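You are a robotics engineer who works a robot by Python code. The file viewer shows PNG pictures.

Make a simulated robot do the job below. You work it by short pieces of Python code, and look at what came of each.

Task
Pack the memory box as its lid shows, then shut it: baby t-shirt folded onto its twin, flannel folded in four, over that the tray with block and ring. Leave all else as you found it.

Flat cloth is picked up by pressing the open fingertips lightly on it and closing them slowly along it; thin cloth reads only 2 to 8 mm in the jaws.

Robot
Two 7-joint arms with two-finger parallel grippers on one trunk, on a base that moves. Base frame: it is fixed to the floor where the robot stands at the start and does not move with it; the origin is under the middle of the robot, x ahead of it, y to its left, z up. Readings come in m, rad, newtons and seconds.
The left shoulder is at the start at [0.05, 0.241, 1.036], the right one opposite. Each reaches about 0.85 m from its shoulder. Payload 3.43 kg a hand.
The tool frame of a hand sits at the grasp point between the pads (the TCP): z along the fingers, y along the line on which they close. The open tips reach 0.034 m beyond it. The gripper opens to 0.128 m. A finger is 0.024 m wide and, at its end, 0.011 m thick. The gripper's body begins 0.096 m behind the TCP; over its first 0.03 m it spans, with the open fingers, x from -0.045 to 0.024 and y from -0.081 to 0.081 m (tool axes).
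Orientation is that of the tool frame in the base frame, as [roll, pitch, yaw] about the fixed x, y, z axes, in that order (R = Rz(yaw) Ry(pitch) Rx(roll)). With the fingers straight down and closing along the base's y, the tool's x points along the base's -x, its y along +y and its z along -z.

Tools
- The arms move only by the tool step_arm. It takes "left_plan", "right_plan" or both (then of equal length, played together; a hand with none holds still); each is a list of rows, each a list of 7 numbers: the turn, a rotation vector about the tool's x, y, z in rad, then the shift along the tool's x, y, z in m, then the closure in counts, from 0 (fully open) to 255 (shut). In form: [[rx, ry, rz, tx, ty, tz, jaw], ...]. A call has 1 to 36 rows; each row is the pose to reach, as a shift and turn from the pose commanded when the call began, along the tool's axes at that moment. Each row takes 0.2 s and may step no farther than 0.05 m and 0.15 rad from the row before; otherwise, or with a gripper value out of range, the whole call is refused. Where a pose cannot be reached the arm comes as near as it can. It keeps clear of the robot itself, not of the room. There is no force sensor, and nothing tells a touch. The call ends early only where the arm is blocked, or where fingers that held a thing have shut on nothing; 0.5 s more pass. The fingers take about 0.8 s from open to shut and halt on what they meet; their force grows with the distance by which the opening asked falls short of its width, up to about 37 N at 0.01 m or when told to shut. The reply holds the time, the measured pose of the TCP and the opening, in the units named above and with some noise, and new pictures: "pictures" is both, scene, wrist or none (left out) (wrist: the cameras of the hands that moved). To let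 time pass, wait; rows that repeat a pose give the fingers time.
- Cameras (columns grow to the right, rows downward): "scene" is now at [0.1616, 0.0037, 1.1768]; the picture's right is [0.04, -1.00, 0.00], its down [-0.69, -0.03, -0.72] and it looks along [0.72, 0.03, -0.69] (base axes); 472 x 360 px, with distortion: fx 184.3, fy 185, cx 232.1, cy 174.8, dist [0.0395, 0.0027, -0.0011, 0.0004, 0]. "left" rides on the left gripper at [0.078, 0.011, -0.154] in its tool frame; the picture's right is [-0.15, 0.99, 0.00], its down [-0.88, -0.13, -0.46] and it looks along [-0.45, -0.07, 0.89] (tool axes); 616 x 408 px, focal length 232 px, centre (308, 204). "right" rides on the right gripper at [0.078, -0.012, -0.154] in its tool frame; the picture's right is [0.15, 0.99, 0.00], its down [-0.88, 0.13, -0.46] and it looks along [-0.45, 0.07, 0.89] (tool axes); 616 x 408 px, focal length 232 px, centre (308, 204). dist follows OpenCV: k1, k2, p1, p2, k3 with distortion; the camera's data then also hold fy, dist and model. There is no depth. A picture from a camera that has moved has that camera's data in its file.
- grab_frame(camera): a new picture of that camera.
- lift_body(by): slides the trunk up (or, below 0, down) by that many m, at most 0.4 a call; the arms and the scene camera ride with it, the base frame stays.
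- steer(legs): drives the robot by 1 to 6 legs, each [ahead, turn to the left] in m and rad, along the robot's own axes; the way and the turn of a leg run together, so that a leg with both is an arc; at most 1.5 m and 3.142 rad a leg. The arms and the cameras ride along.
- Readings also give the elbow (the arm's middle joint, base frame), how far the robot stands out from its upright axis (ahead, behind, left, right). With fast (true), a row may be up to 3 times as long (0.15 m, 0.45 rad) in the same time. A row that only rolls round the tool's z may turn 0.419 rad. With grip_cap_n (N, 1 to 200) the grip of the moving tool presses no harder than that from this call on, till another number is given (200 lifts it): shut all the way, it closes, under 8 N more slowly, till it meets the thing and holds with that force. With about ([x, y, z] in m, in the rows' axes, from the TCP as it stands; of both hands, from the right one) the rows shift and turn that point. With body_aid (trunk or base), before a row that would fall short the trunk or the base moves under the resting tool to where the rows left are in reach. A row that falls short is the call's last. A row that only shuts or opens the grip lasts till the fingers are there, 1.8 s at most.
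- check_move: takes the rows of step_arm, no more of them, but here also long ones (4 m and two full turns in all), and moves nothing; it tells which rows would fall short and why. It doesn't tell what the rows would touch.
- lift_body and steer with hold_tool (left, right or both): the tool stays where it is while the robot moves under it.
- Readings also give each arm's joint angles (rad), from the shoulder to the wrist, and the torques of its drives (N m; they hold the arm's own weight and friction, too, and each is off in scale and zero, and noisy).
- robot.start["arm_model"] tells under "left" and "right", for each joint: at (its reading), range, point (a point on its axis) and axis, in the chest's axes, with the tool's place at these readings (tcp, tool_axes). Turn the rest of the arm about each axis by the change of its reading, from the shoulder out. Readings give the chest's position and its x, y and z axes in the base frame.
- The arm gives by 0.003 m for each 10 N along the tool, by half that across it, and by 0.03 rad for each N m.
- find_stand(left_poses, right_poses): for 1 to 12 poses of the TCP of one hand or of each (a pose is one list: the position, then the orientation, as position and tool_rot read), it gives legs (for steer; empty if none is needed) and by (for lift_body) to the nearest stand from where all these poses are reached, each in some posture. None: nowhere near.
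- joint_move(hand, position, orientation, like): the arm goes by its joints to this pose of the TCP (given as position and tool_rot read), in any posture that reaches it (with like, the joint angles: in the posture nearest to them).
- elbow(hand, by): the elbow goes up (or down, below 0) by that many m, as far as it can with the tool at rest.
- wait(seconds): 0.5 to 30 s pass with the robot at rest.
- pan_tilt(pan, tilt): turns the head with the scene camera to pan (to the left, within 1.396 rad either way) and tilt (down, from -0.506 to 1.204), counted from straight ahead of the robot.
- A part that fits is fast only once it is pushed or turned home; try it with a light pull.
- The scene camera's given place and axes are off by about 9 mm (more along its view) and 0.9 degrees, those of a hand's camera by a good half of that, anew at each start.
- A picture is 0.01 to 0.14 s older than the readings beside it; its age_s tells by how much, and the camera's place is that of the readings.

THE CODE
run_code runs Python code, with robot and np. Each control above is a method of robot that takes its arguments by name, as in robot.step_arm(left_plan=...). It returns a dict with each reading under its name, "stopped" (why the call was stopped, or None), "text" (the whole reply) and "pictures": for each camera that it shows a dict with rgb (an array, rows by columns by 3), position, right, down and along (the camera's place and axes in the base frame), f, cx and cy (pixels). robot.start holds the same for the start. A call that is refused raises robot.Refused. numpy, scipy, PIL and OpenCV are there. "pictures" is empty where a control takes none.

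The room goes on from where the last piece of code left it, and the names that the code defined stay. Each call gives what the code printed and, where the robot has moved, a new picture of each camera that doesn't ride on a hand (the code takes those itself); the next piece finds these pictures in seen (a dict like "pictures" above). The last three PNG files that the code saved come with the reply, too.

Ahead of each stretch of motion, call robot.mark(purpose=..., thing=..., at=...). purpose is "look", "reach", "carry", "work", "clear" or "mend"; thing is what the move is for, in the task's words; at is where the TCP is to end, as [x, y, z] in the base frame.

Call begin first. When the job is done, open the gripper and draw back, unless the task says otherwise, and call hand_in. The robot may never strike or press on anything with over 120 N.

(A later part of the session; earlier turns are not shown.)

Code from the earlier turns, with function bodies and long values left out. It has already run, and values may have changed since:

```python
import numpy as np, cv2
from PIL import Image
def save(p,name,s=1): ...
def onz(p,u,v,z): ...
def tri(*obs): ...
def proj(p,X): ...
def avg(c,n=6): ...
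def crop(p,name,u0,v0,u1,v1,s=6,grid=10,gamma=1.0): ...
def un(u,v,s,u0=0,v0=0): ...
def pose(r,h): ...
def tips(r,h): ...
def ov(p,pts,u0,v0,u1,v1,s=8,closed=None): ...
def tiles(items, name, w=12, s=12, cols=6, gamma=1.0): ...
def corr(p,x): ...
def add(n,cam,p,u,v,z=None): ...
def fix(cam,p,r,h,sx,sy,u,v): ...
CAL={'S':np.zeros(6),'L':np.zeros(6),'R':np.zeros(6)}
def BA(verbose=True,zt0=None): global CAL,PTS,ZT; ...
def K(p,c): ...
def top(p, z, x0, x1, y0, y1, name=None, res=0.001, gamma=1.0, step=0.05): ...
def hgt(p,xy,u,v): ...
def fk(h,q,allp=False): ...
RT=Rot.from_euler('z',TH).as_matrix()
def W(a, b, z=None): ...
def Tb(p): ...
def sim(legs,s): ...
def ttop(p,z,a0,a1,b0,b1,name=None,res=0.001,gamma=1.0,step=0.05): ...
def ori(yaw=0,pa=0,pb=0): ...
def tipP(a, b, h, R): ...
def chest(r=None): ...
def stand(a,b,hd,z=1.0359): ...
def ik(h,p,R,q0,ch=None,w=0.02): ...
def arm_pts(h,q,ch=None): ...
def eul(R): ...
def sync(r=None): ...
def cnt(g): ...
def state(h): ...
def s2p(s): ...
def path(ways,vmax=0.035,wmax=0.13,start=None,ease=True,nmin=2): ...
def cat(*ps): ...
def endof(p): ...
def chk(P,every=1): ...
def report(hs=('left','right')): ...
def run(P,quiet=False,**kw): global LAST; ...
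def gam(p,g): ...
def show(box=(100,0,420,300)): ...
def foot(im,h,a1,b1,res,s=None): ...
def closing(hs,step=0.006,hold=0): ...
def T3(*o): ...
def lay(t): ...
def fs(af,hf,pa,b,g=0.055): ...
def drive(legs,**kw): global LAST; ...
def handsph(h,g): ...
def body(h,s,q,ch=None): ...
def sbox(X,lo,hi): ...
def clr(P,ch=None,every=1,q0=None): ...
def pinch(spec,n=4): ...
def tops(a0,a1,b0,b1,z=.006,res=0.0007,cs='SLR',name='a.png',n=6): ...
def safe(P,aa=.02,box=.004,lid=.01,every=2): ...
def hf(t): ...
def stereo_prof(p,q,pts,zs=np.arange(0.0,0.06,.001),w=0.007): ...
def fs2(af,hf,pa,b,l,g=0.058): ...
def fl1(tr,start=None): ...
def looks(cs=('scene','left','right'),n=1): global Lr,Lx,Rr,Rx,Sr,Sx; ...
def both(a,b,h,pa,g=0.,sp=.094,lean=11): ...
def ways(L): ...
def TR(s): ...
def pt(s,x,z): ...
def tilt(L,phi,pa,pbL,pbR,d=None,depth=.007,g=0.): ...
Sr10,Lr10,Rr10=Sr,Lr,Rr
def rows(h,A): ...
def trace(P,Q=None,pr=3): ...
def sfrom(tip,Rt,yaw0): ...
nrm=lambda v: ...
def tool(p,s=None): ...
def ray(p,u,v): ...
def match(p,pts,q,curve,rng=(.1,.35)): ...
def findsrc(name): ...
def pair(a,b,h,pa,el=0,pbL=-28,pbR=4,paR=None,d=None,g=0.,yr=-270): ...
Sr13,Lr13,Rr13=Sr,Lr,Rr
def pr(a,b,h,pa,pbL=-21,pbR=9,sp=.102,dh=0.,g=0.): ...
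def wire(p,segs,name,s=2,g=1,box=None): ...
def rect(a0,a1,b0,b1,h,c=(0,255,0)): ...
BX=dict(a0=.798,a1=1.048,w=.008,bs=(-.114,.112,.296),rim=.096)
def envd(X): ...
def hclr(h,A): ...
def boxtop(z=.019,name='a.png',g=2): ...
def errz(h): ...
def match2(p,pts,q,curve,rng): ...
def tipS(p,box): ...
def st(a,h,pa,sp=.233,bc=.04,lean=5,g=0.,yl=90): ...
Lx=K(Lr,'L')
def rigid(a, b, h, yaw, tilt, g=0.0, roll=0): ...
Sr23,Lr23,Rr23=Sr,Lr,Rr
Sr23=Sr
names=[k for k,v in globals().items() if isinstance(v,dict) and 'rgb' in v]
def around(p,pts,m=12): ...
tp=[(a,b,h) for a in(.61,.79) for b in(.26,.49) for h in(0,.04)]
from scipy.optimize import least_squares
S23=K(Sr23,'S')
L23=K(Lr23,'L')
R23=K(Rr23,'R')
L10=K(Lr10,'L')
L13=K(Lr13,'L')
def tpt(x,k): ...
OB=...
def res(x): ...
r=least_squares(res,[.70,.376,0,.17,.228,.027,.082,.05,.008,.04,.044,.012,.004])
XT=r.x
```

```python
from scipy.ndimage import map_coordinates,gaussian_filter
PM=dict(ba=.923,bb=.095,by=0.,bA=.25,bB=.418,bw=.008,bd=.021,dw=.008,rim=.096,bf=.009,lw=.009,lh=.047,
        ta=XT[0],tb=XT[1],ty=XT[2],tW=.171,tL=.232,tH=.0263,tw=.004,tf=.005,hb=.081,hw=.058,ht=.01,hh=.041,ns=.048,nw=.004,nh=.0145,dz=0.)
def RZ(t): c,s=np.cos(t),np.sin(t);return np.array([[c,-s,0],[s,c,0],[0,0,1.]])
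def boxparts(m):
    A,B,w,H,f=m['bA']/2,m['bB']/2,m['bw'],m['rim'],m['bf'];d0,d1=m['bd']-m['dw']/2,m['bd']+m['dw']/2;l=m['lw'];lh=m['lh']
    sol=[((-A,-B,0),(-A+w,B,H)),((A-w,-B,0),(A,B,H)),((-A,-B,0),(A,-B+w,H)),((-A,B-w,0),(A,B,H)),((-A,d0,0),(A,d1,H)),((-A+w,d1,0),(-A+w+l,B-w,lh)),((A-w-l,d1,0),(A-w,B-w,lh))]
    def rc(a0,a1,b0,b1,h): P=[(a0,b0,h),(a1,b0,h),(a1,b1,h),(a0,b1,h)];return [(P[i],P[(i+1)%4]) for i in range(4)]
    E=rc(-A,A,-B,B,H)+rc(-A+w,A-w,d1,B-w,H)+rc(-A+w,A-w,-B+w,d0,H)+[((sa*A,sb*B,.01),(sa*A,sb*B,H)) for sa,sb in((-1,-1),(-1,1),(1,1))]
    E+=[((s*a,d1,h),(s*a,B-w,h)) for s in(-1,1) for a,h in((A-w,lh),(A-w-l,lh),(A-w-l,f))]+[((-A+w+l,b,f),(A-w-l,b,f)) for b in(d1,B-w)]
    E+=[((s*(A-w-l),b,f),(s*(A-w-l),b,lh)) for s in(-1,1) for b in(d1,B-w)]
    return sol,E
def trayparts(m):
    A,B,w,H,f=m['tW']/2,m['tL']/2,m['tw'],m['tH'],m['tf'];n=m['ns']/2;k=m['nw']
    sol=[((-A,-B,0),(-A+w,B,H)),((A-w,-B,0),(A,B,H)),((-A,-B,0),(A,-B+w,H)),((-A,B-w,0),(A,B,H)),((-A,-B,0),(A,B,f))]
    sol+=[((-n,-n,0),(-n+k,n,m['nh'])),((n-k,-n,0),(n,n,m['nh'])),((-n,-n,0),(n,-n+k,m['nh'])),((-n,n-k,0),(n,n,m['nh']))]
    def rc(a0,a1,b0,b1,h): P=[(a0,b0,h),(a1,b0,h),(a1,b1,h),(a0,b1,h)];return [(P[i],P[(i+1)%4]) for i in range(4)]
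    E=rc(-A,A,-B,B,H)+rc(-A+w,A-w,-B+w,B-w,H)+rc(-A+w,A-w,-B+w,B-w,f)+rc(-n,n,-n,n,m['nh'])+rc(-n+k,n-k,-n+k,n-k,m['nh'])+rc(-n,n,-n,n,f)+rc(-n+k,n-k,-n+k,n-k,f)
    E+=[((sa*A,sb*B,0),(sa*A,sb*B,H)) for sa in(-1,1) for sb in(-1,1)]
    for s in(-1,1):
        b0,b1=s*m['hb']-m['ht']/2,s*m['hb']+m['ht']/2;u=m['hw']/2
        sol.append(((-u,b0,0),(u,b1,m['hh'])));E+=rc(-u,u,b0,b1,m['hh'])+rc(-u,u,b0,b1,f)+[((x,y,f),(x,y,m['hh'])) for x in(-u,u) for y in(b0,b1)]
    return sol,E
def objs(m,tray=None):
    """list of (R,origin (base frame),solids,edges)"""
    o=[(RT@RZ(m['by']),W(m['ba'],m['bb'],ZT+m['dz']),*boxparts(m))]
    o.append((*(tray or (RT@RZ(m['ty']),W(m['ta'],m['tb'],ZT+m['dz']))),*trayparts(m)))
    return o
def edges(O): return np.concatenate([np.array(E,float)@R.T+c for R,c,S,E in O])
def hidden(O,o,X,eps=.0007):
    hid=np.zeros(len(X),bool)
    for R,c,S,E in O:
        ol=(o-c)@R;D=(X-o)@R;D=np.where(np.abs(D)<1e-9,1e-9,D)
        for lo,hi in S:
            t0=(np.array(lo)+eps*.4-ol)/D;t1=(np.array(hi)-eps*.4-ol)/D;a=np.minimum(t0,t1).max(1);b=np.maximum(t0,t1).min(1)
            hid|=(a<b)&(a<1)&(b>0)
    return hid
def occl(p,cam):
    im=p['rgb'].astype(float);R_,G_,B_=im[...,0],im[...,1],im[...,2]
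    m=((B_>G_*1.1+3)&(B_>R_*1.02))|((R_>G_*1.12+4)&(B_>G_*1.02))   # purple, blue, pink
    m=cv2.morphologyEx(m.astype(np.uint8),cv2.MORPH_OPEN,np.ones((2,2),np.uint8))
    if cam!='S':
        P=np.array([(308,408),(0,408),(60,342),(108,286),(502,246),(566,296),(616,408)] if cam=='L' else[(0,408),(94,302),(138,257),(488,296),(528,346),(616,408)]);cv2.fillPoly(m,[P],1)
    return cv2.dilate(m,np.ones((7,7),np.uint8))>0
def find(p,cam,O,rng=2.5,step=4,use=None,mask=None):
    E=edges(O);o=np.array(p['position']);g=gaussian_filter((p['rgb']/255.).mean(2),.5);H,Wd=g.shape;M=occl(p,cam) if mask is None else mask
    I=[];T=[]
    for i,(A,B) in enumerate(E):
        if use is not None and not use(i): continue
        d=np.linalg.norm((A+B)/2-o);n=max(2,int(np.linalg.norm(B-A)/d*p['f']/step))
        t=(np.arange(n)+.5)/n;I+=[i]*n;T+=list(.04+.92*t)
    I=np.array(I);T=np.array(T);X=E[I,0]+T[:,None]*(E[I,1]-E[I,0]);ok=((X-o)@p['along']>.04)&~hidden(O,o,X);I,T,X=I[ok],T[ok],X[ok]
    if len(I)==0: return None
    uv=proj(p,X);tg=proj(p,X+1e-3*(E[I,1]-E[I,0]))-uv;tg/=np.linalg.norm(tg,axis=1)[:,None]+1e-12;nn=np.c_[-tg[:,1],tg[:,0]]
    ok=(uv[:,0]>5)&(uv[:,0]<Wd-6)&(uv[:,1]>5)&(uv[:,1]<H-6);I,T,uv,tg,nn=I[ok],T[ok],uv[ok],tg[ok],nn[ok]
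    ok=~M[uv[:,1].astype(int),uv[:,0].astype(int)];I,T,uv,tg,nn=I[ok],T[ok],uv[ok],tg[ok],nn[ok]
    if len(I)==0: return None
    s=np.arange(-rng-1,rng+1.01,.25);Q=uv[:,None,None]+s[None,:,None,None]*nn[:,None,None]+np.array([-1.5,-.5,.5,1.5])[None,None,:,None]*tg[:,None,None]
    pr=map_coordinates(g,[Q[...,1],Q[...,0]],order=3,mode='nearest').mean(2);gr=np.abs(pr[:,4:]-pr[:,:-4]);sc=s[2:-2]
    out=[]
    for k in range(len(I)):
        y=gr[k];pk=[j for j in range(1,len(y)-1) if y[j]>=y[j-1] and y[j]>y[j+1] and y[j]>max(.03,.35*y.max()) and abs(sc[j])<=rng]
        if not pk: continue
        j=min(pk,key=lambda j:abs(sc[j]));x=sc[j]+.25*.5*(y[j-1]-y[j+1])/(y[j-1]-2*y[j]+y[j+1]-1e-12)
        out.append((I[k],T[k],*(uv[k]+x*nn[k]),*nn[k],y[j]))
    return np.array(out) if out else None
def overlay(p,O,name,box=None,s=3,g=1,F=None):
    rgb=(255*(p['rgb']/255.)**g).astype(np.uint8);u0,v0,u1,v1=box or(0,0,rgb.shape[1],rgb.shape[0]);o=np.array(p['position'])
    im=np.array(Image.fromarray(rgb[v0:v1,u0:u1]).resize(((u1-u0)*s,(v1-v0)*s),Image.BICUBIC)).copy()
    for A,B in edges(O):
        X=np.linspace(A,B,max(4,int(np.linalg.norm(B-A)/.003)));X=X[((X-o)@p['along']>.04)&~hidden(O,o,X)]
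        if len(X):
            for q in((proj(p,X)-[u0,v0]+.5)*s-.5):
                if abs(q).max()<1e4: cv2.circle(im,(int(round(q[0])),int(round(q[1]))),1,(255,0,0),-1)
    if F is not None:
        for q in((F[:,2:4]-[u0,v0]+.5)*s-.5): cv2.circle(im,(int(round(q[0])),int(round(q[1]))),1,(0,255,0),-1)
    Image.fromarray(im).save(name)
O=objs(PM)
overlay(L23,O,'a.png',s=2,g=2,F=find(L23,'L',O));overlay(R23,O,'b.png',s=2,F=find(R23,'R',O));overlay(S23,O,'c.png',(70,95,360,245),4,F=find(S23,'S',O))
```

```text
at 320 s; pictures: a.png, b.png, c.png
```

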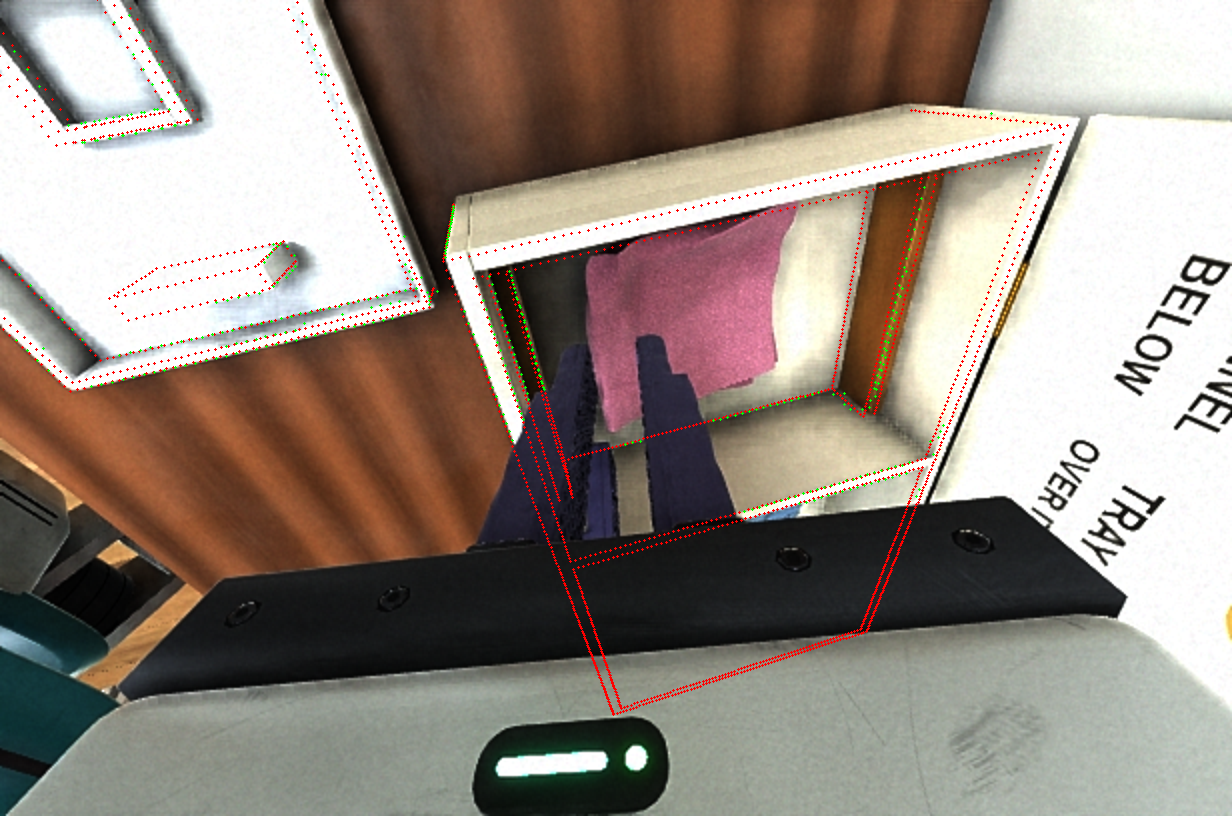

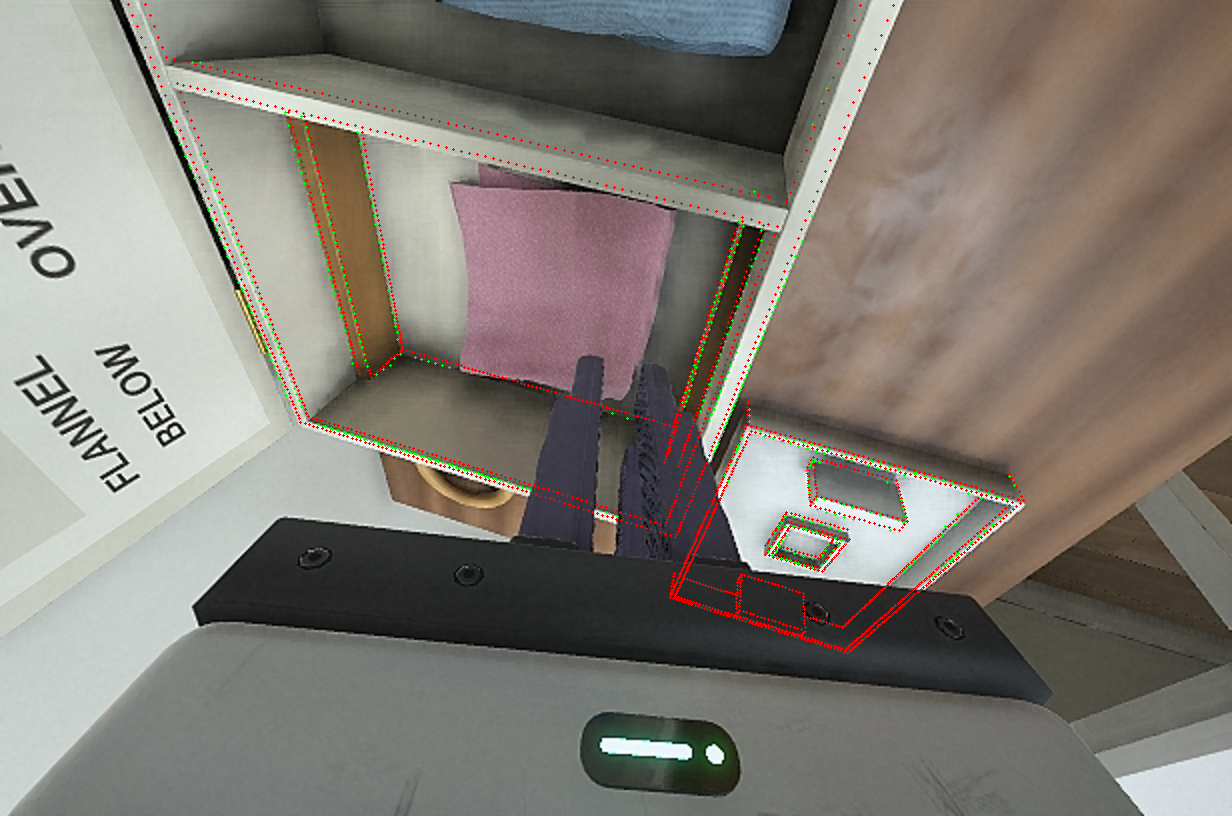

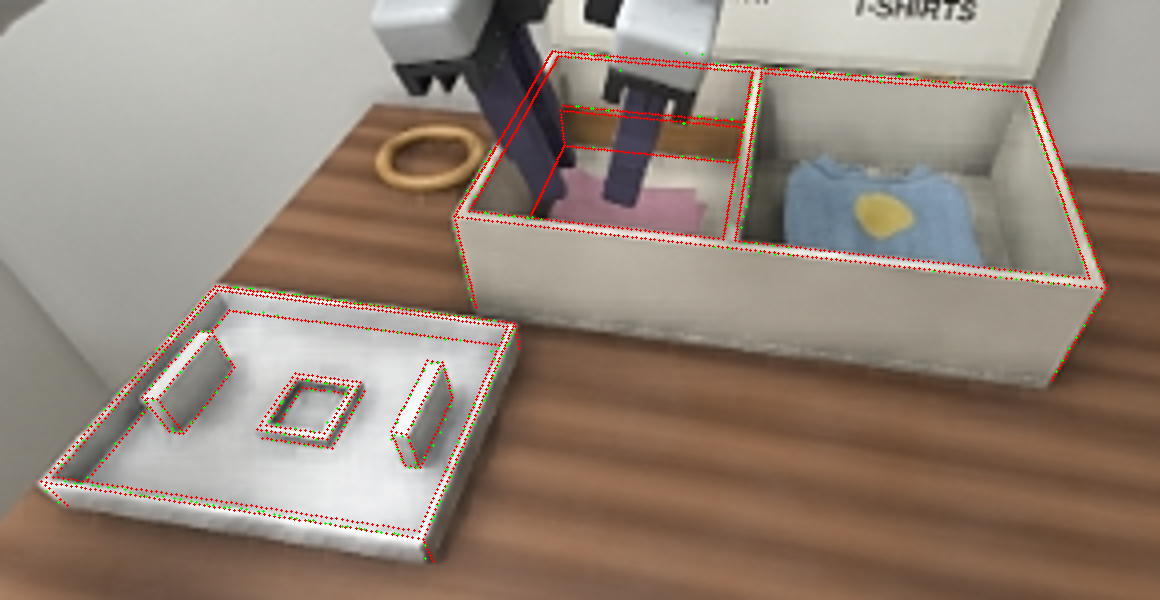

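```python
def rcb(a0,a1,b0,b1,h,s):
    P=[(a0,b0,h),(a1,b0,h),(a1,b1,h),(a0,b1,h)];N=[(0,s,0),(-s,0,0),(0,-s,0),(s,0,0)]
    return [(P[i],P[(i+1)%4],N[i]) for i in range(4)]
Z3=(0,0,0)
def boxparts(m):
    A,B,w,H,f=m['bA']/2,m['bB']/2,m['bw'],m['rim'],m['bf'];d0,d1=m['bd']-m['dw']/2,m['bd']+m['dw']/2;l=m['lw'];lh=m['lh']
    sol=[((-A,-B,0),(-A+w,B,H)),((A-w,-B,0),(A,B,H)),((-A,-B,0),(A,-B+w,H)),((-A,B-w,0),(A,B,H)),((-A,d0,0),(A,d1,H)),((-A+w,d1,0),(-A+w+l,B-w,lh)),((A-w-l,d1,0),(A-w,B-w,lh))]
    r=rcb(-A,A,-B,B,H,1);E=[r[0],r[2],r[3]]+rcb(-A+w,A-w,d1,B-w,H,-1)+rcb(-A+w,A-w,-B+w,d0,H,-1)
    for s in(-1,1):
        E+=[((s*(A-w),d1,lh),(s*(A-w),B-w,lh),(0,0,1)),((s*(A-w-l),d1,lh),(s*(A-w-l),B-w,lh),(s,0,1)),((s*(A-w-l),d1,f),(s*(A-w-l),B-w,f),(-s,0,-1))]
    return sol,E
def trayparts(m):
    A,B,w,H,f=m['tW']/2,m['tL']/2,m['tw'],m['tH'],m['tf'];n=m['ns']/2;k=m['nw']
    sol=[((-A,-B,0),(-A+w,B,H)),((A-w,-B,0),(A,B,H)),((-A,-B,0),(A,-B+w,H)),((-A,B-w,0),(A,B,H)),((-A,-B,0),(A,B,f))]
    sol+=[((-n,-n,0),(-n+k,n,m['nh'])),((n-k,-n,0),(n,n,m['nh'])),((-n,-n,0),(n,-n+k,m['nh'])),((-n,n-k,0),(n,n,m['nh']))]
    E=rcb(-A,A,-B,B,H,1)+rcb(-A+w,A-w,-B+w,B-w,H,-1)+rcb(-A+w,A-w,-B+w,B-w,f,1)+rcb(-n,n,-n,n,m['nh'],1)+rcb(-n+k,n-k,-n+k,n-k,m['nh'],-1)+rcb(-n,n,-n,n,f,-1)+rcb(-n+k,n-k,-n+k,n-k,f,1)
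    for s in(-1,1):
        b0,b1=s*m['hb']-m['ht']/2,s*m['hb']+m['ht']/2;u=m['hw']/2
        sol.append(((-u,b0,0),(u,b1,m['hh'])));E+=rcb(-u,u,b0,b1,m['hh'],1)+rcb(-u,u,b0,b1,f,-1)+[((x,y,f),(x,y,m['hh']),Z3) for x in(-u,u) for y in(b0,b1)]
    return sol,E
def edges(O): return np.concatenate([np.array(E,float)[:,:2]@R.T+c for R,c,S,E in O])
def bright(O): return np.concatenate([np.array(E,float)[:,2]@R.T for R,c,S,E in O])
def find(p,cam,O,rng=2.5,step=4,use=None,mask=None,thr=.04):
    E=edges(O);BR=bright(O);o=np.array(p['position']);g=gaussian_filter((p['rgb']/255.).mean(2),.4);H,Wd=g.shape;M=occl(p,cam) if mask is None else mask
    I=[];T=[]
    for i,(A,B) in enumerate(E):
        if use is not None and not use(i): continue
        d=np.linalg.norm((A+B)/2-o);n=max(2,int(np.linalg.norm(B-A)/d*p['f']/step))
        t=(np.arange(n)+.5)/n;I+=[i]*n;T+=list(.04+.92*t)
    I=np.array(I);T=np.array(T);X=E[I,0]+T[:,None]*(E[I,1]-E[I,0]);ok=((X-o)@p['along']>.04)&~hidden(O,o,X);I,T,X=I[ok],T[ok],X[ok]
    if len(I)==0: return None
    uv=proj(p,X);tg=proj(p,X+1e-3*(E[I,1]-E[I,0]))-uv;tg/=np.linalg.norm(tg,axis=1)[:,None]+1e-12;nn=np.c_[-tg[:,1],tg[:,0]]
    sg=np.sign(((proj(p,X+1e-3*BR[I])-uv)*nn).sum(1))
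    ok=(uv[:,0]>5)&(uv[:,0]<Wd-6)&(uv[:,1]>5)&(uv[:,1]<H-6);I,T,uv,tg,nn,sg=[x[ok] for x in(I,T,uv,tg,nn,sg)]
    ok=~M[uv[:,1].astype(int),uv[:,0].astype(int)];I,T,uv,tg,nn,sg=[x[ok] for x in(I,T,uv,tg,nn,sg)]
    if len(I)==0: return None
    s=np.arange(-rng-1,rng+1.01,.25);Q=uv[:,None,None]+s[None,:,None,None]*nn[:,None,None]+np.array([-1.5,-.5,.5,1.5])[None,None,:,None]*tg[:,None,None]
    pr=map_coordinates(g,[Q[...,1],Q[...,0]],order=3,mode='nearest').mean(2);gr=pr[:,4:]-pr[:,:-4];gr=np.where(sg[:,None]==0,np.abs(gr),gr*sg[:,None]);sc=s[2:-2]
    out=[]
    for k in range(len(I)):
        y=gr[k];pk=[j for j in range(1,len(y)-1) if y[j]>=y[j-1] and y[j]>y[j+1] and y[j]>max(thr,.4*y.max()) and abs(sc[j])<=rng]
        if not pk: continue
        j=min(pk,key=lambda j:abs(sc[j]));x=sc[j]+.25*.5*(y[j-1]-y[j+1])/(y[j-1]-2*y[j]+y[j+1]-1e-12)
        out.append((I[k],T[k],*(uv[k]+x*nn[k]),*nn[k],y[j],sg[k]))
    return np.array(out) if out else None
CAL0={c:v.copy() for c,v in CAL.items()}
CB={c:v.copy() for c,v in CAL.items()};BIAS=dict(S=0.,L=0.,R=0.);DP={}
def pic(n): return corr(corr(globals()[n],CB[n[0]]),DP.get(n,np.zeros(6)))
def bundle(names,keys,rngs=(5,3,2,1.5),cams='SLR',sp=(.0007,.0025),verbose=True):
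    for rng in rngs:
        O=objs(PM);FF={n:find(pic(n),n[0],O,rng) for n in names};FF={n:f for n,f in FF.items() if f is not None and len(f)>15};ns=list(FF)
        for it in range(3):
            def rs(n,E,cb=None,dp=None,bi=None):
                f=FF[n];I=f[:,0].astype(int);X=E[I,0]+f[:,1:2]*(E[I,1]-E[I,0])
                p=corr(corr(globals()[n],CB[n[0]] if cb is None else cb),DP.get(n,np.zeros(6)) if dp is None else dp)
                return ((proj(p,X)-f[:,2:4])*f[:,4:6]).sum(1)-f[:,7]*(BIAS[n[0]] if bi is None else bi)
            E=edges(objs(PM));Es=[edges(objs({**PM,k:PM[k]+1e-5})) for k in keys];nk=len(keys);N=nk+7*len(cams)+6*len(ns);Hs=np.zeros((N,N));gv=np.zeros(N);st_={}
            for j,n in enumerate(ns):
                r=rs(n,E);J=np.zeros((len(r),N))
                for k in range(nk): J[:,k]=(rs(n,Es[k])-r)/1e-5
                for k in range(6):
                    e=np.eye(6)[k]*1e-5;J[:,nk+7*len(cams)+6*j+k]=(rs(n,E,dp=DP.get(n,np.zeros(6))+e)-r)/1e-5
                    if n[0] in cams: J[:,nk+7*cams.index(n[0])+k]=J[:,nk+7*len(cams)+6*j+k]
                if n[0] in cams: J[:,nk+7*cams.index(n[0])+6]=-FF[n][:,7]
                c=max(.3,rng/5);w=1/(1+(r/c)**2)/(1.0**2)*np.minimum(1,FF[n][:,6]/.12);Hs+=J.T@(J*w[:,None]);gv+=J.T@(w*r);st_[n]=(len(r),round(float(np.median(np.abs(r))),2))
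            pri=np.r_[[.01]*nk,np.concatenate([np.r_[[.009 if c=='S' else .005]*3,[.016 if c=='S' else .009]*3,.3] for c in cams] or [[]]),np.tile(np.r_[[sp[0]]*3,[sp[1]]*3],len(ns))]
            x0=np.r_[np.zeros(nk),np.concatenate([np.r_[CB[c],BIAS[c]] for c in cams] or [[]]),np.concatenate([DP.get(n,np.zeros(6)) for n in ns])]
            Hs+=np.diag(1/pri**2);d=-np.linalg.solve(Hs,gv+x0/pri**2);x=x0+d
            for k in range(nk): PM[keys[k]]+=d[k]
            for i,c in enumerate(cams): CB[c]=x[nk+7*i:nk+7*i+6];BIAS[c]=x[nk+7*i+6]
            for j,n in enumerate(ns): DP[n]=x[nk+7*len(cams)+6*j:][:6]
    sd=np.sqrt(np.diag(np.linalg.inv(Hs)))
    if verbose:
        print(st_);print({k:(round(float(PM[k]),4),round(float(sd[i]*1e3),1)) for i,k in enumerate(keys)});print(CB,BIAS)
        for n in ns: print(n,(DP[n]*1e3).round(1),end='; ')
    return FF
NM=['Sr23','Sr21','Lr20','Rr20','Lr21','Rr21','Lr22','Rr22','Lr23','Rr23']
KEYS=[k for k in PM if k!='dz']
FF=bundle(NM,KEYS)
```

```text
{'Sr23': (374, 0.12), 'Sr21': (410, 0.11), 'Lr20': (90, 0.2), 'Rr20': (230, 0.18), 'Lr21': (238, 0.11), 'Rr21': (381, 0.14), 'Lr22': (201, 0.15), 'Rr22': (432, 0.19), 'Lr23': (475, 0.18), 'Rr23': (655, 0.12)}
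{'ba': (0.9253, 0.9), 'bb': (0.0989, 0.8), 'by': (0.004, 2.9), 'bA': (0.2554, 1.4), 'bB': (0.4195, 2.6), 'bw': (0.0078, 0.1), 'bd': (0.0182, 0.5), 'dw': (0.0078, 0.1), 'rim': (0.0967, 1.9), 'bf': (0.0106, 2.3), 'lw': (0.0105, 0.2), 'lh': (0.047, 2.1), 'ta': (0.683, 1.4), 'tb': (0.3806, 1.9), 'ty': (0.0034, 3.0), 'tW': (0.1757, 1.1), 'tL': (0.2358, 1.5), 'tH': (0.0264, 2.2), 'tw': (0.0045, 0.2), 'tf': (0.0057, 2.3), 'hb': (0.0817, 0.6), 'hw': (0.0589, 0.6), 'ht': (0.011, 0.3), 'hh': (0.0401, 2.1), 'ns': (0.0496, 0.5), 'nw': (0.0055, 0.3), 'nh': (0.0155, 2.2)}
{'S': array([-0.0049,  0.007 , -0.0161, -0.025 , -0.0011,  0.003 ]), 'L': array([ 0.0005,  0.0008, -0.0001, -0.0012, -0.0051, -0.009 ]), 'R': array([-0.0043, -0.0022, -0.0071,  0.0096,  0.0066, -0.0041])} {'S': np.float64(0.050583392333545966), 'L': np.float64(0.21405941477476412), 'R': np.float64(-0.02913690354738449)}
Sr23 [-0.   0.1 -0.1 -0.2 -0.1 -0.1]; Sr21 [-0.  -0.   0.  -0.4  0.   0.2]; Lr20 [ 0.7  0.3 -0.4  0.3  1.8  0.3]; Rr20 [ 0.2  0.6 -0.   0.9 -2.4  1.1]; Lr21 [-0.1 -0.3  0.3  0.5 -0.6  0.1]; Rr21 [ 0.2 -0.3  0.6 -0.4  1.1 -0.5]; Lr22 [-0.3  0.  -0.1 -0.8 -1.4 -0.3]; Rr22 [ 0.1 -0.4  0.2  0.1  0.1 -0.5]; Lr23 [-0.2 -0.   0.1 -0.1 -0.2 -0.8]; Rr23 [-0.6  0.1 -0.8  0.1  1.8 -0.3];
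at 320 s; pictures: none, as the robot has not moved
```

```python
NM2=NM+['Lr10','Rr10','Lr12','Rr12','Lr13','Rr13','Lr14','Rr14','Lr15','Rr15','L6','R6','L7','R7','Sr10','Rr18','Lr18','Lr17','Rr17','Lr16','Lr8','Rr8']
NM2=[n for n in NM2 if n in globals()]
FF=bundle(NM2,KEYS,rngs=(4,3,2,1.5))
print();print('comp',PM['bA']-2*PM['bw'],PM['bB']/2-PM['bw']-PM['bd']-PM['dw']/2)
O=objs(PM)
overlay(pic('Lr23'),O,'a.png',s=2,g=2);overlay(pic('Rr23'),O,'b.png',(60,0,540,300),s=3);overlay(pic('L6'),O,'c.png',s=2,g=2)
```

```text
{'Sr23': (375, 0.1), 'Sr21': (411, 0.1), 'Lr20': (93, 0.2), 'Rr20': (231, 0.24), 'Lr21': (238, 0.12), 'Rr21': (376, 0.16), 'Lr22': (201, 0.18), 'Rr22': (428, 0.18), 'Lr23': (477, 0.18), 'Rr23': (655, 0.15), 'Lr10': (453, 0.16), 'Rr10': (401, 0.17), 'Lr12': (257, 0.17), 'Rr12': (486, 0.12), 'Lr13': (239, 0.15), 'Rr13': (457, 0.11), 'Lr14': (337, 0.15), 'Rr14': (352, 0.18), 'Lr15': (271, 0.21), 'Rr15': (511, 0.1), 'L6': (225, 0.11), 'R6': (175, 0.24), 'R7': (86, 0.34), 'Sr10': (292, 0.14), 'Rr18': (247, 0.1), 'Lr18': (56, 0.09), 'Lr17': (181, 0.15), 'Rr17': (386, 0.13), 'Lr16': (81, 0.18), 'Lr8': (158, 0.11), 'Rr8': (312, 0.12)}
{'ba': (0.9244, 0.3), 'bb': (0.0971, 0.3), 'by': (0.0012, 1.0), 'bA': (0.2551, 0.3), 'bB': (0.4193, 0.5), 'bw': (0.0079, 0.1), 'bd': (0.018, 0.1), 'dw': (0.0078, 0.1), 'rim': (0.0984, 0.4), 'bf': (0.013, 0.5), 'lw': (0.0109, 0.1), 'lh': (0.0493, 0.5), 'ta': (0.6835, 0.4), 'tb': (0.3789, 0.4), 'ty': (0.0008, 1.3), 'tW': (0.1753, 0.3), 'tL': (0.2351, 0.4), 'tH': (0.0281, 0.5), 'tw': (0.0044, 0.1), 'tf': (0.0078, 0.5), 'hb': (0.0818, 0.2), 'hw': (0.0587, 0.3), 'ht': (0.0111, 0.2), 'hh': (0.0419, 0.5), 'ns': (0.0493, 0.3), 'nw': (0.0055, 0.2), 'nh': (0.0173, 0.5)}
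{'S': array([-0.0046,  0.0065, -0.0171, -0.0246,  0.0012,  0.0055]), 'L': array([ 0.0014,  0.0029,  0.0003, -0.0012, -0.0036, -0.0061]), 'R': array([-0.0027, -0.002 , -0.0095,  0.0088,  0.0039, -0.0031])} {'S': np.float64(0.051529663046643415), 'L': np.float64(0.26052545726928134), 'R': np.float64(-0.013402917624339946)}
Sr23 [-0.   0.  -0.1 -0.1 -0.  -0.3]; Sr21 [-0.  -0.   0.  -0.2  0.1 -0. ]; Lr20 [ 0.2 -0.4 -0.1  1.7  0.2 -1.1]; Rr20 [ 0.3  1.7  1.1  0.1 -0.8  2.1]; Lr21 [-0.4 -0.1  0.  -0.7 -2.3 -0.3]; Rr21 [-0.4 -0.8  0.1  1.  -0.5 -0.2]; Lr22 [-0.6  0.3 -0.4 -1.5 -2.3 -0.5]; Rr22 [-0.6 -0.8 -0.1  1.9 -1.2  0.2]; Lr23 [-0.8 -0.  -0.2 -1.  -2.1 -1.3]; Rr23 [-1.  -0.4 -0.7  0.6  1.1  0.4]; Lr10 [-0.1 -0.2  0.1  1.6 -2.  -1.1]; Rr10 [ 0.6 -0.4  0.4 -0.6  2.3 -1.2]; Lr12 [0.3 0.1 0.3 0.2 3.3 1. ]; Rr12 [-0.2  0.2 -0.5 -0.8 -0.  -0.1]; Lr13 [ 0.4  0.3 -0.1 -0.6  2.1  0.6]; Rr13 [-0.1  0.2 -0.5 -0.4 -0.  -0.3]; Lr14 [ 0.6  0.4 -0.   0.4 -1.   1.5]; Rr14 [-1.3 -0.3 -0.4  1.6 -0.6  1.7]; Lr15 [ 0.3  0.3 -0.  -0.4  1.3  0.5]; Rr15 [-0.6 -0.  -0.2 -0.2  0.3 -0.2]; L6 [-0.2 -0.7  0.   1.4  0.3  0.4]; R6 [ 0.2  0.3  0.1 -0.1 -0.8  0.3]; R7 [ 0.   0.2  0.1  0.3 -1.5  0. ]; Sr10 [ 0.   0.  -0.1 -0.3 -0.   0.4]; Rr18 [ 0.1  0.3 -0.  -1.3  0.5 -1.1]; Lr18 [ 0.3  0.1  0.1 -0.5  0.9 -0.2]; Lr17 [ 0.4  0.1  0.1 -0.6  1.7  0.6]; Rr17 [ 1.1 -0.1  0.4 -0.6  1.2 -0.5]; Lr16 [ 0.3 -0.   0.1 -0.8  1.6 -0.4]; Lr8 [-0.8 -0.1  0.   0.7 -2.  -0.1]; Rr8 [ 1.7 -0.2  0.3 -0.8  0.3 -1.2]; 
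comp 0.2393798306083101 0.17991417381737668
at 320 s; pictures: a.png, b.png, c.png
```

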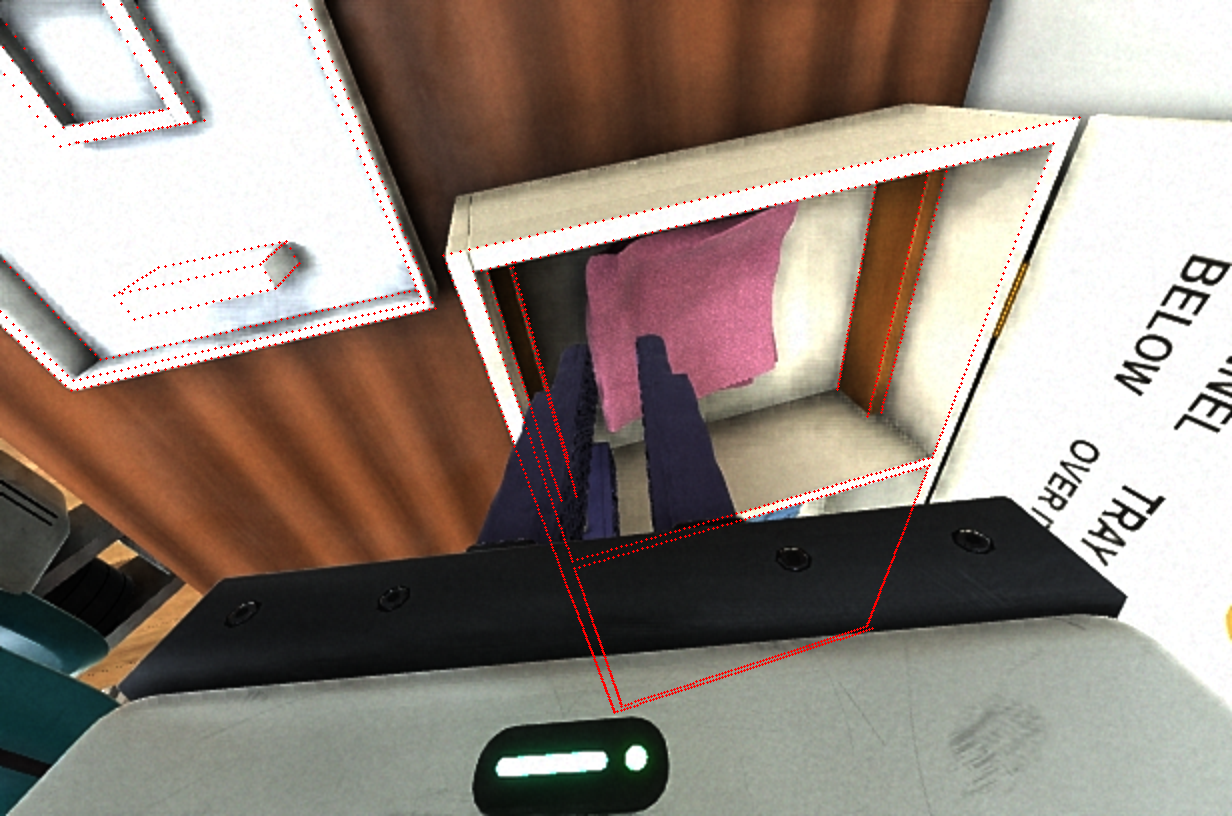

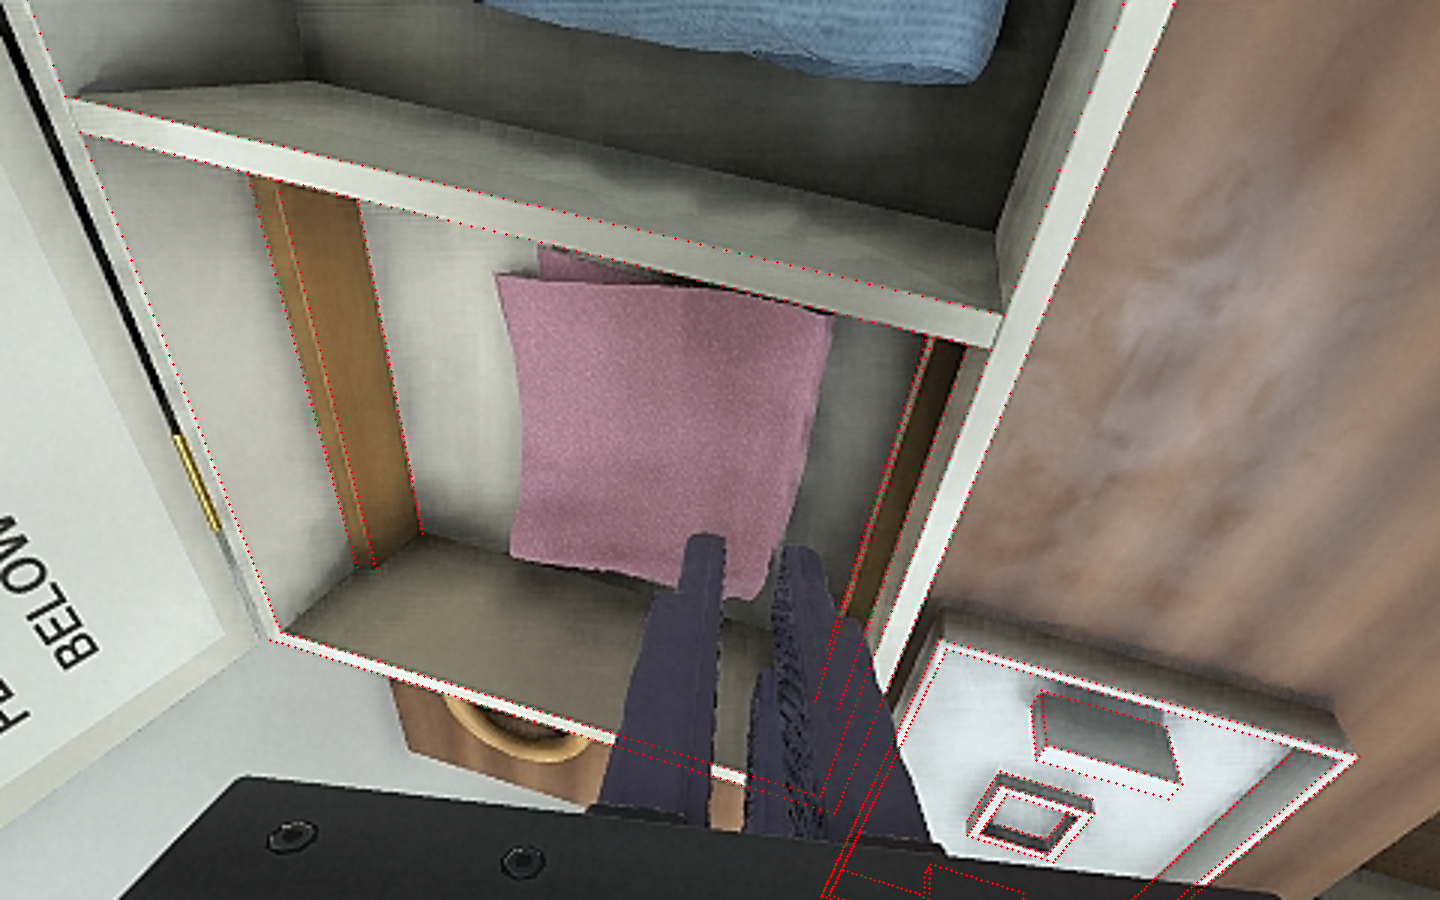

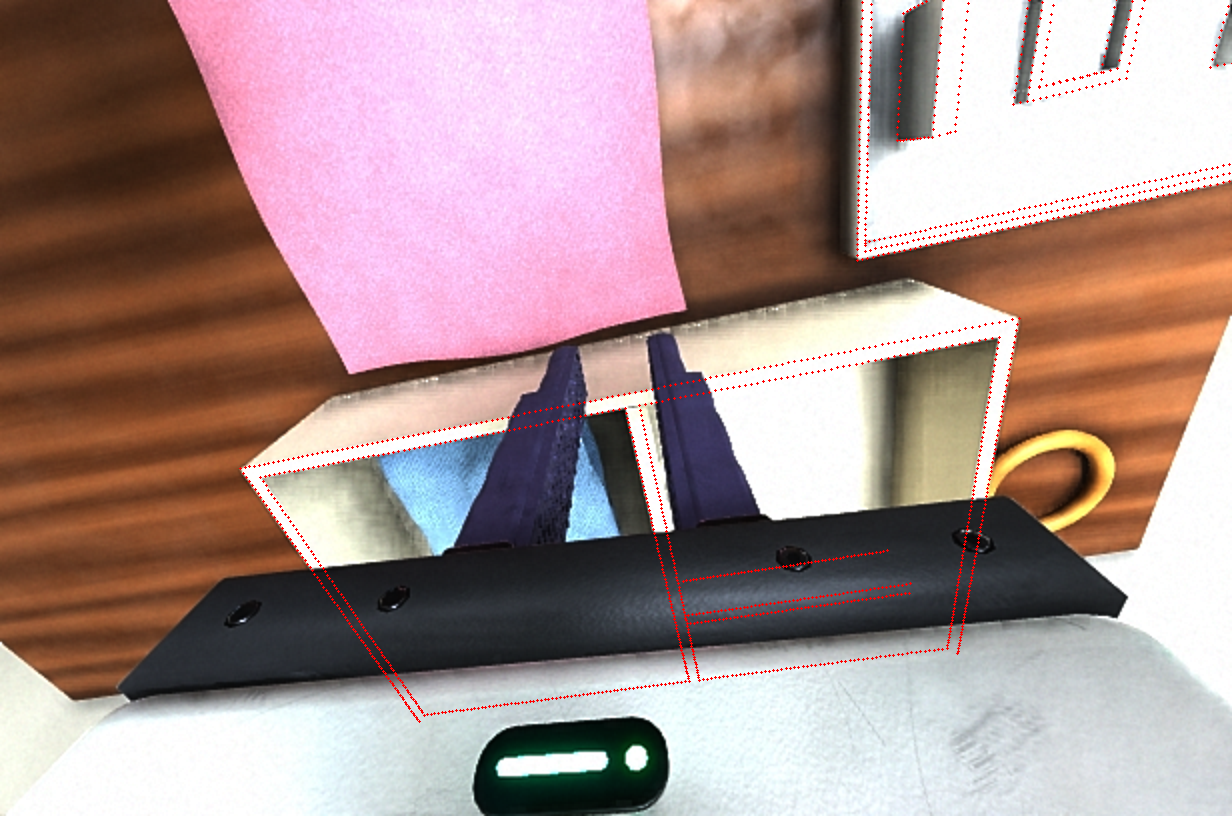

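```python
for c in CB: CAL[c]=CB[c].copy()
BX.update(a0=.7968,a1=1.052,w=.008,bs=[-.1126,.111,.2989],rim=.096);print(BX)
HG=(.6835,.2971)
P=path({'left':[(.835,.252,.135,-85,9,-9,.02),(.765,.28,.145,-50,3,-4,.024),(.70,.295,.11,-10,0,0,.026),HG+(.058,0,0,0,.026)],
        'right':[(.85,.18,.138,-266,11,15,.025),(.85,.10,.165,-262,10,14,.04),(.85,.02,.17,-255,10,12,.055),(.85,-.02,.17,-250,10,10,.06)]},vmax=.035)
trace(P)
if safe(P,aa=.015):
    robot.mark(purpose='reach',thing='tray',at=[float(x) for x in s2p(HG+(.012,0,0,0))[0]])
    run(P)
    looks(n=3);Lr=avg('left',3);Rr=avg('right',3);Sr24,Lr24,Rr24=Sr,Lr,Rr
    O=objs(PM);overlay(pic('Lr24'),O,'a.png',s=2,g=2);overlay(pic('Rr24'),O,'b.png',s=2)
```

```text
{'a0': 0.7968, 'a1': 1.052, 'w': 0.008, 'bs': [-0.1126, 0.111, 0.2989], 'rim': 0.096}
0 {'left': ([1.61, 0.51, -1.26, 1.34, 1.53, -1.64, -0.81], np.float64(0.0)), 'right': ([1.96, 0.04, -1.86, 1.08, -1.15, 1.2, 2.6], np.float64(0.0))}
3 {'left': ([1.68, 0.52, -1.25, 1.38, 1.61, -1.8, -0.45], np.float64(0.0)), 'right': ([2.02, 0.15, -1.82, 1.13, -1.11, 1.3, 2.48], np.float64(0.0))}
6 {'left': ([1.7, 0.59, -1.25, 1.51, 1.66, -1.87, 0.0], np.float64(0.0)), 'right': ([2.05, 0.27, -1.82, 1.22, -1.11, 1.33, 2.41], np.float64(0.0))}
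9 {'left': ([1.69, 0.65, -1.27, 1.65, 1.7, -1.9, 0.46], np.float64(0.0)), 'right': ([2.07, 0.37, -1.82, 1.28, -1.12, 1.36, 2.33], np.float64(0.0002))}
12 {'left': ([1.64, 0.74, -1.31, 1.83, 1.7, -1.86, 0.92], np.float64(0.0)), 'right': ([2.09, 0.49, -1.83, 1.35, -1.14, 1.4, 2.19], np.float64(0.0))}
min arm-arm 0.025@0 box 0.024@0 lid 0.169@0 wall 0.193@6 ikerr 0.0001@2
every row is in reach
t 323.5 rows 15 wall 2.4 chest z 1.0365 []
left tip [0.6837 0.297  0.0578] err [ 0.0001 -0.0003 -0.0002] rot 0.007 gap 0.0251 q [1.705, 0.792, -1.51, 1.916, 1.709, -1.688, 1.052] tq [11.07, -0.26, 6.1, -1.09] elb [0.5178 0.5444 1.069 ]
right tip [ 0.8497 -0.0202  0.1707] err [-0.0002 -0.      0.0007] rot 0.006 gap 0.0598 q [2.108, 0.532, -1.857, 1.365, -1.145, 1.426, 2.094] tq [14.91, -2.35, 5.46, -3.76] elb [ 0.5985 -0.2817  1.173 ]
at 323 s; pictures: scene, a.png, b.png
```

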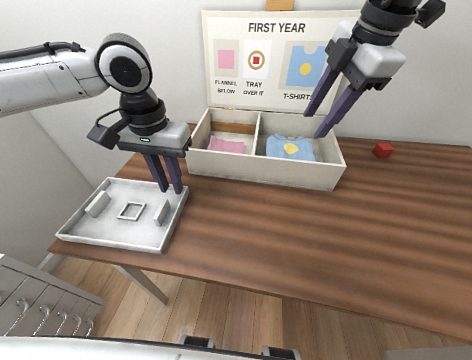

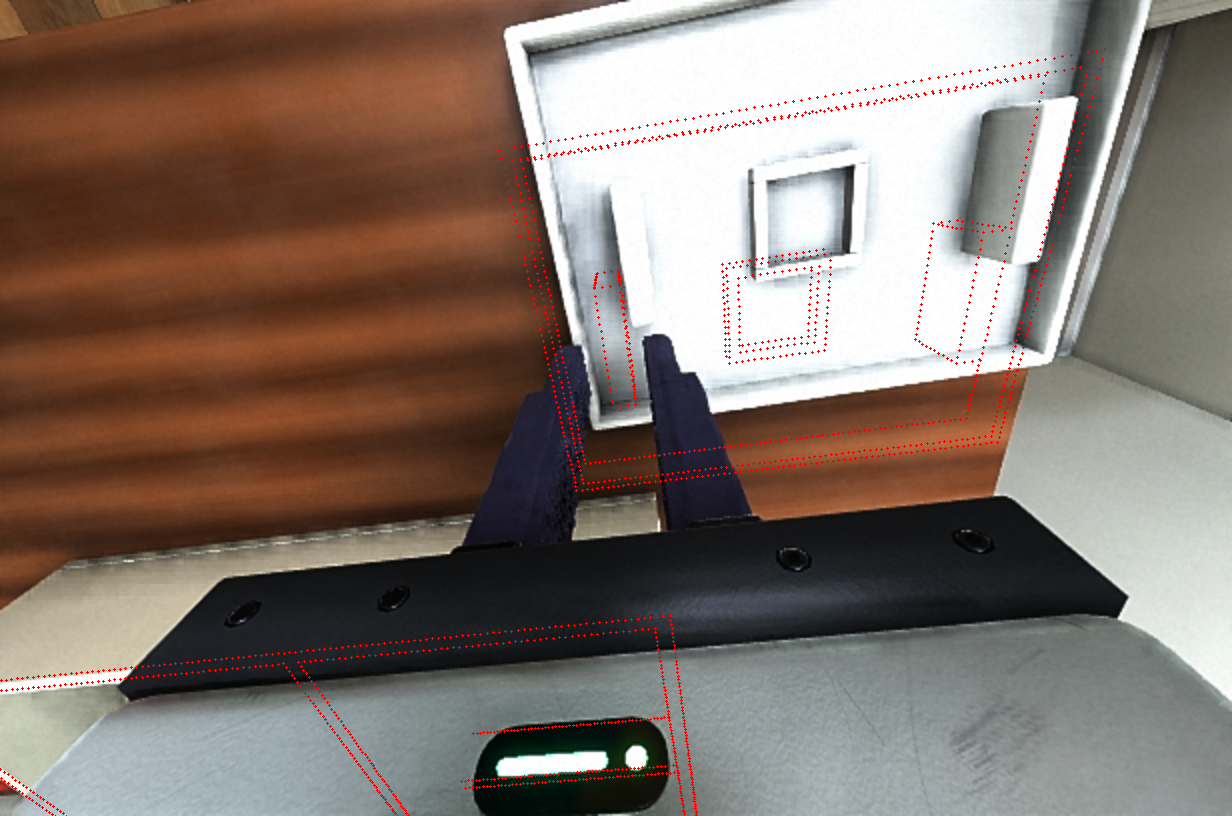

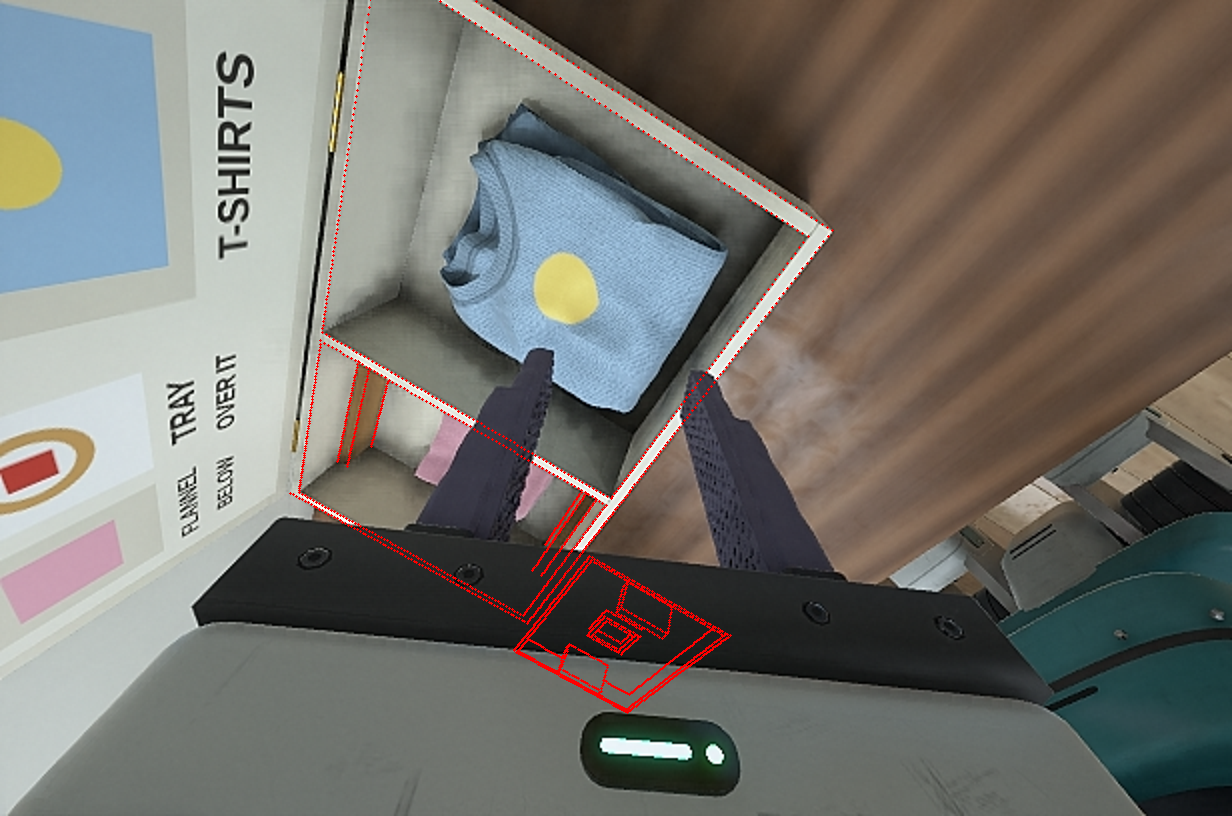

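```python
L24=pic('Lr24');S24=pic('Sr24')
for u,v in((252.5,15),(296,214.5),(526,181.5)): print(Tb(onz(L24,u,v,ZT+PM['tH'])))
for u,v in((55,236),(108,177.5),(188,188),(160,249)): print(Tb(onz(S24,u,v,ZT+PM['tH'])))
crop(S24,'a.png',40,160,210,270,7,10,1.4)
```

```text
[0.5584 0.2734 0.8065]
[0.7322 0.2774 0.8065]
[0.7269 0.5133 0.8065]
[0.544  0.5043 0.8065]
[0.7182 0.5091 0.8065]
[0.7199 0.2753 0.8065]
[0.5529 0.2746 0.8065]
at 323 s; pictures: a.png
```

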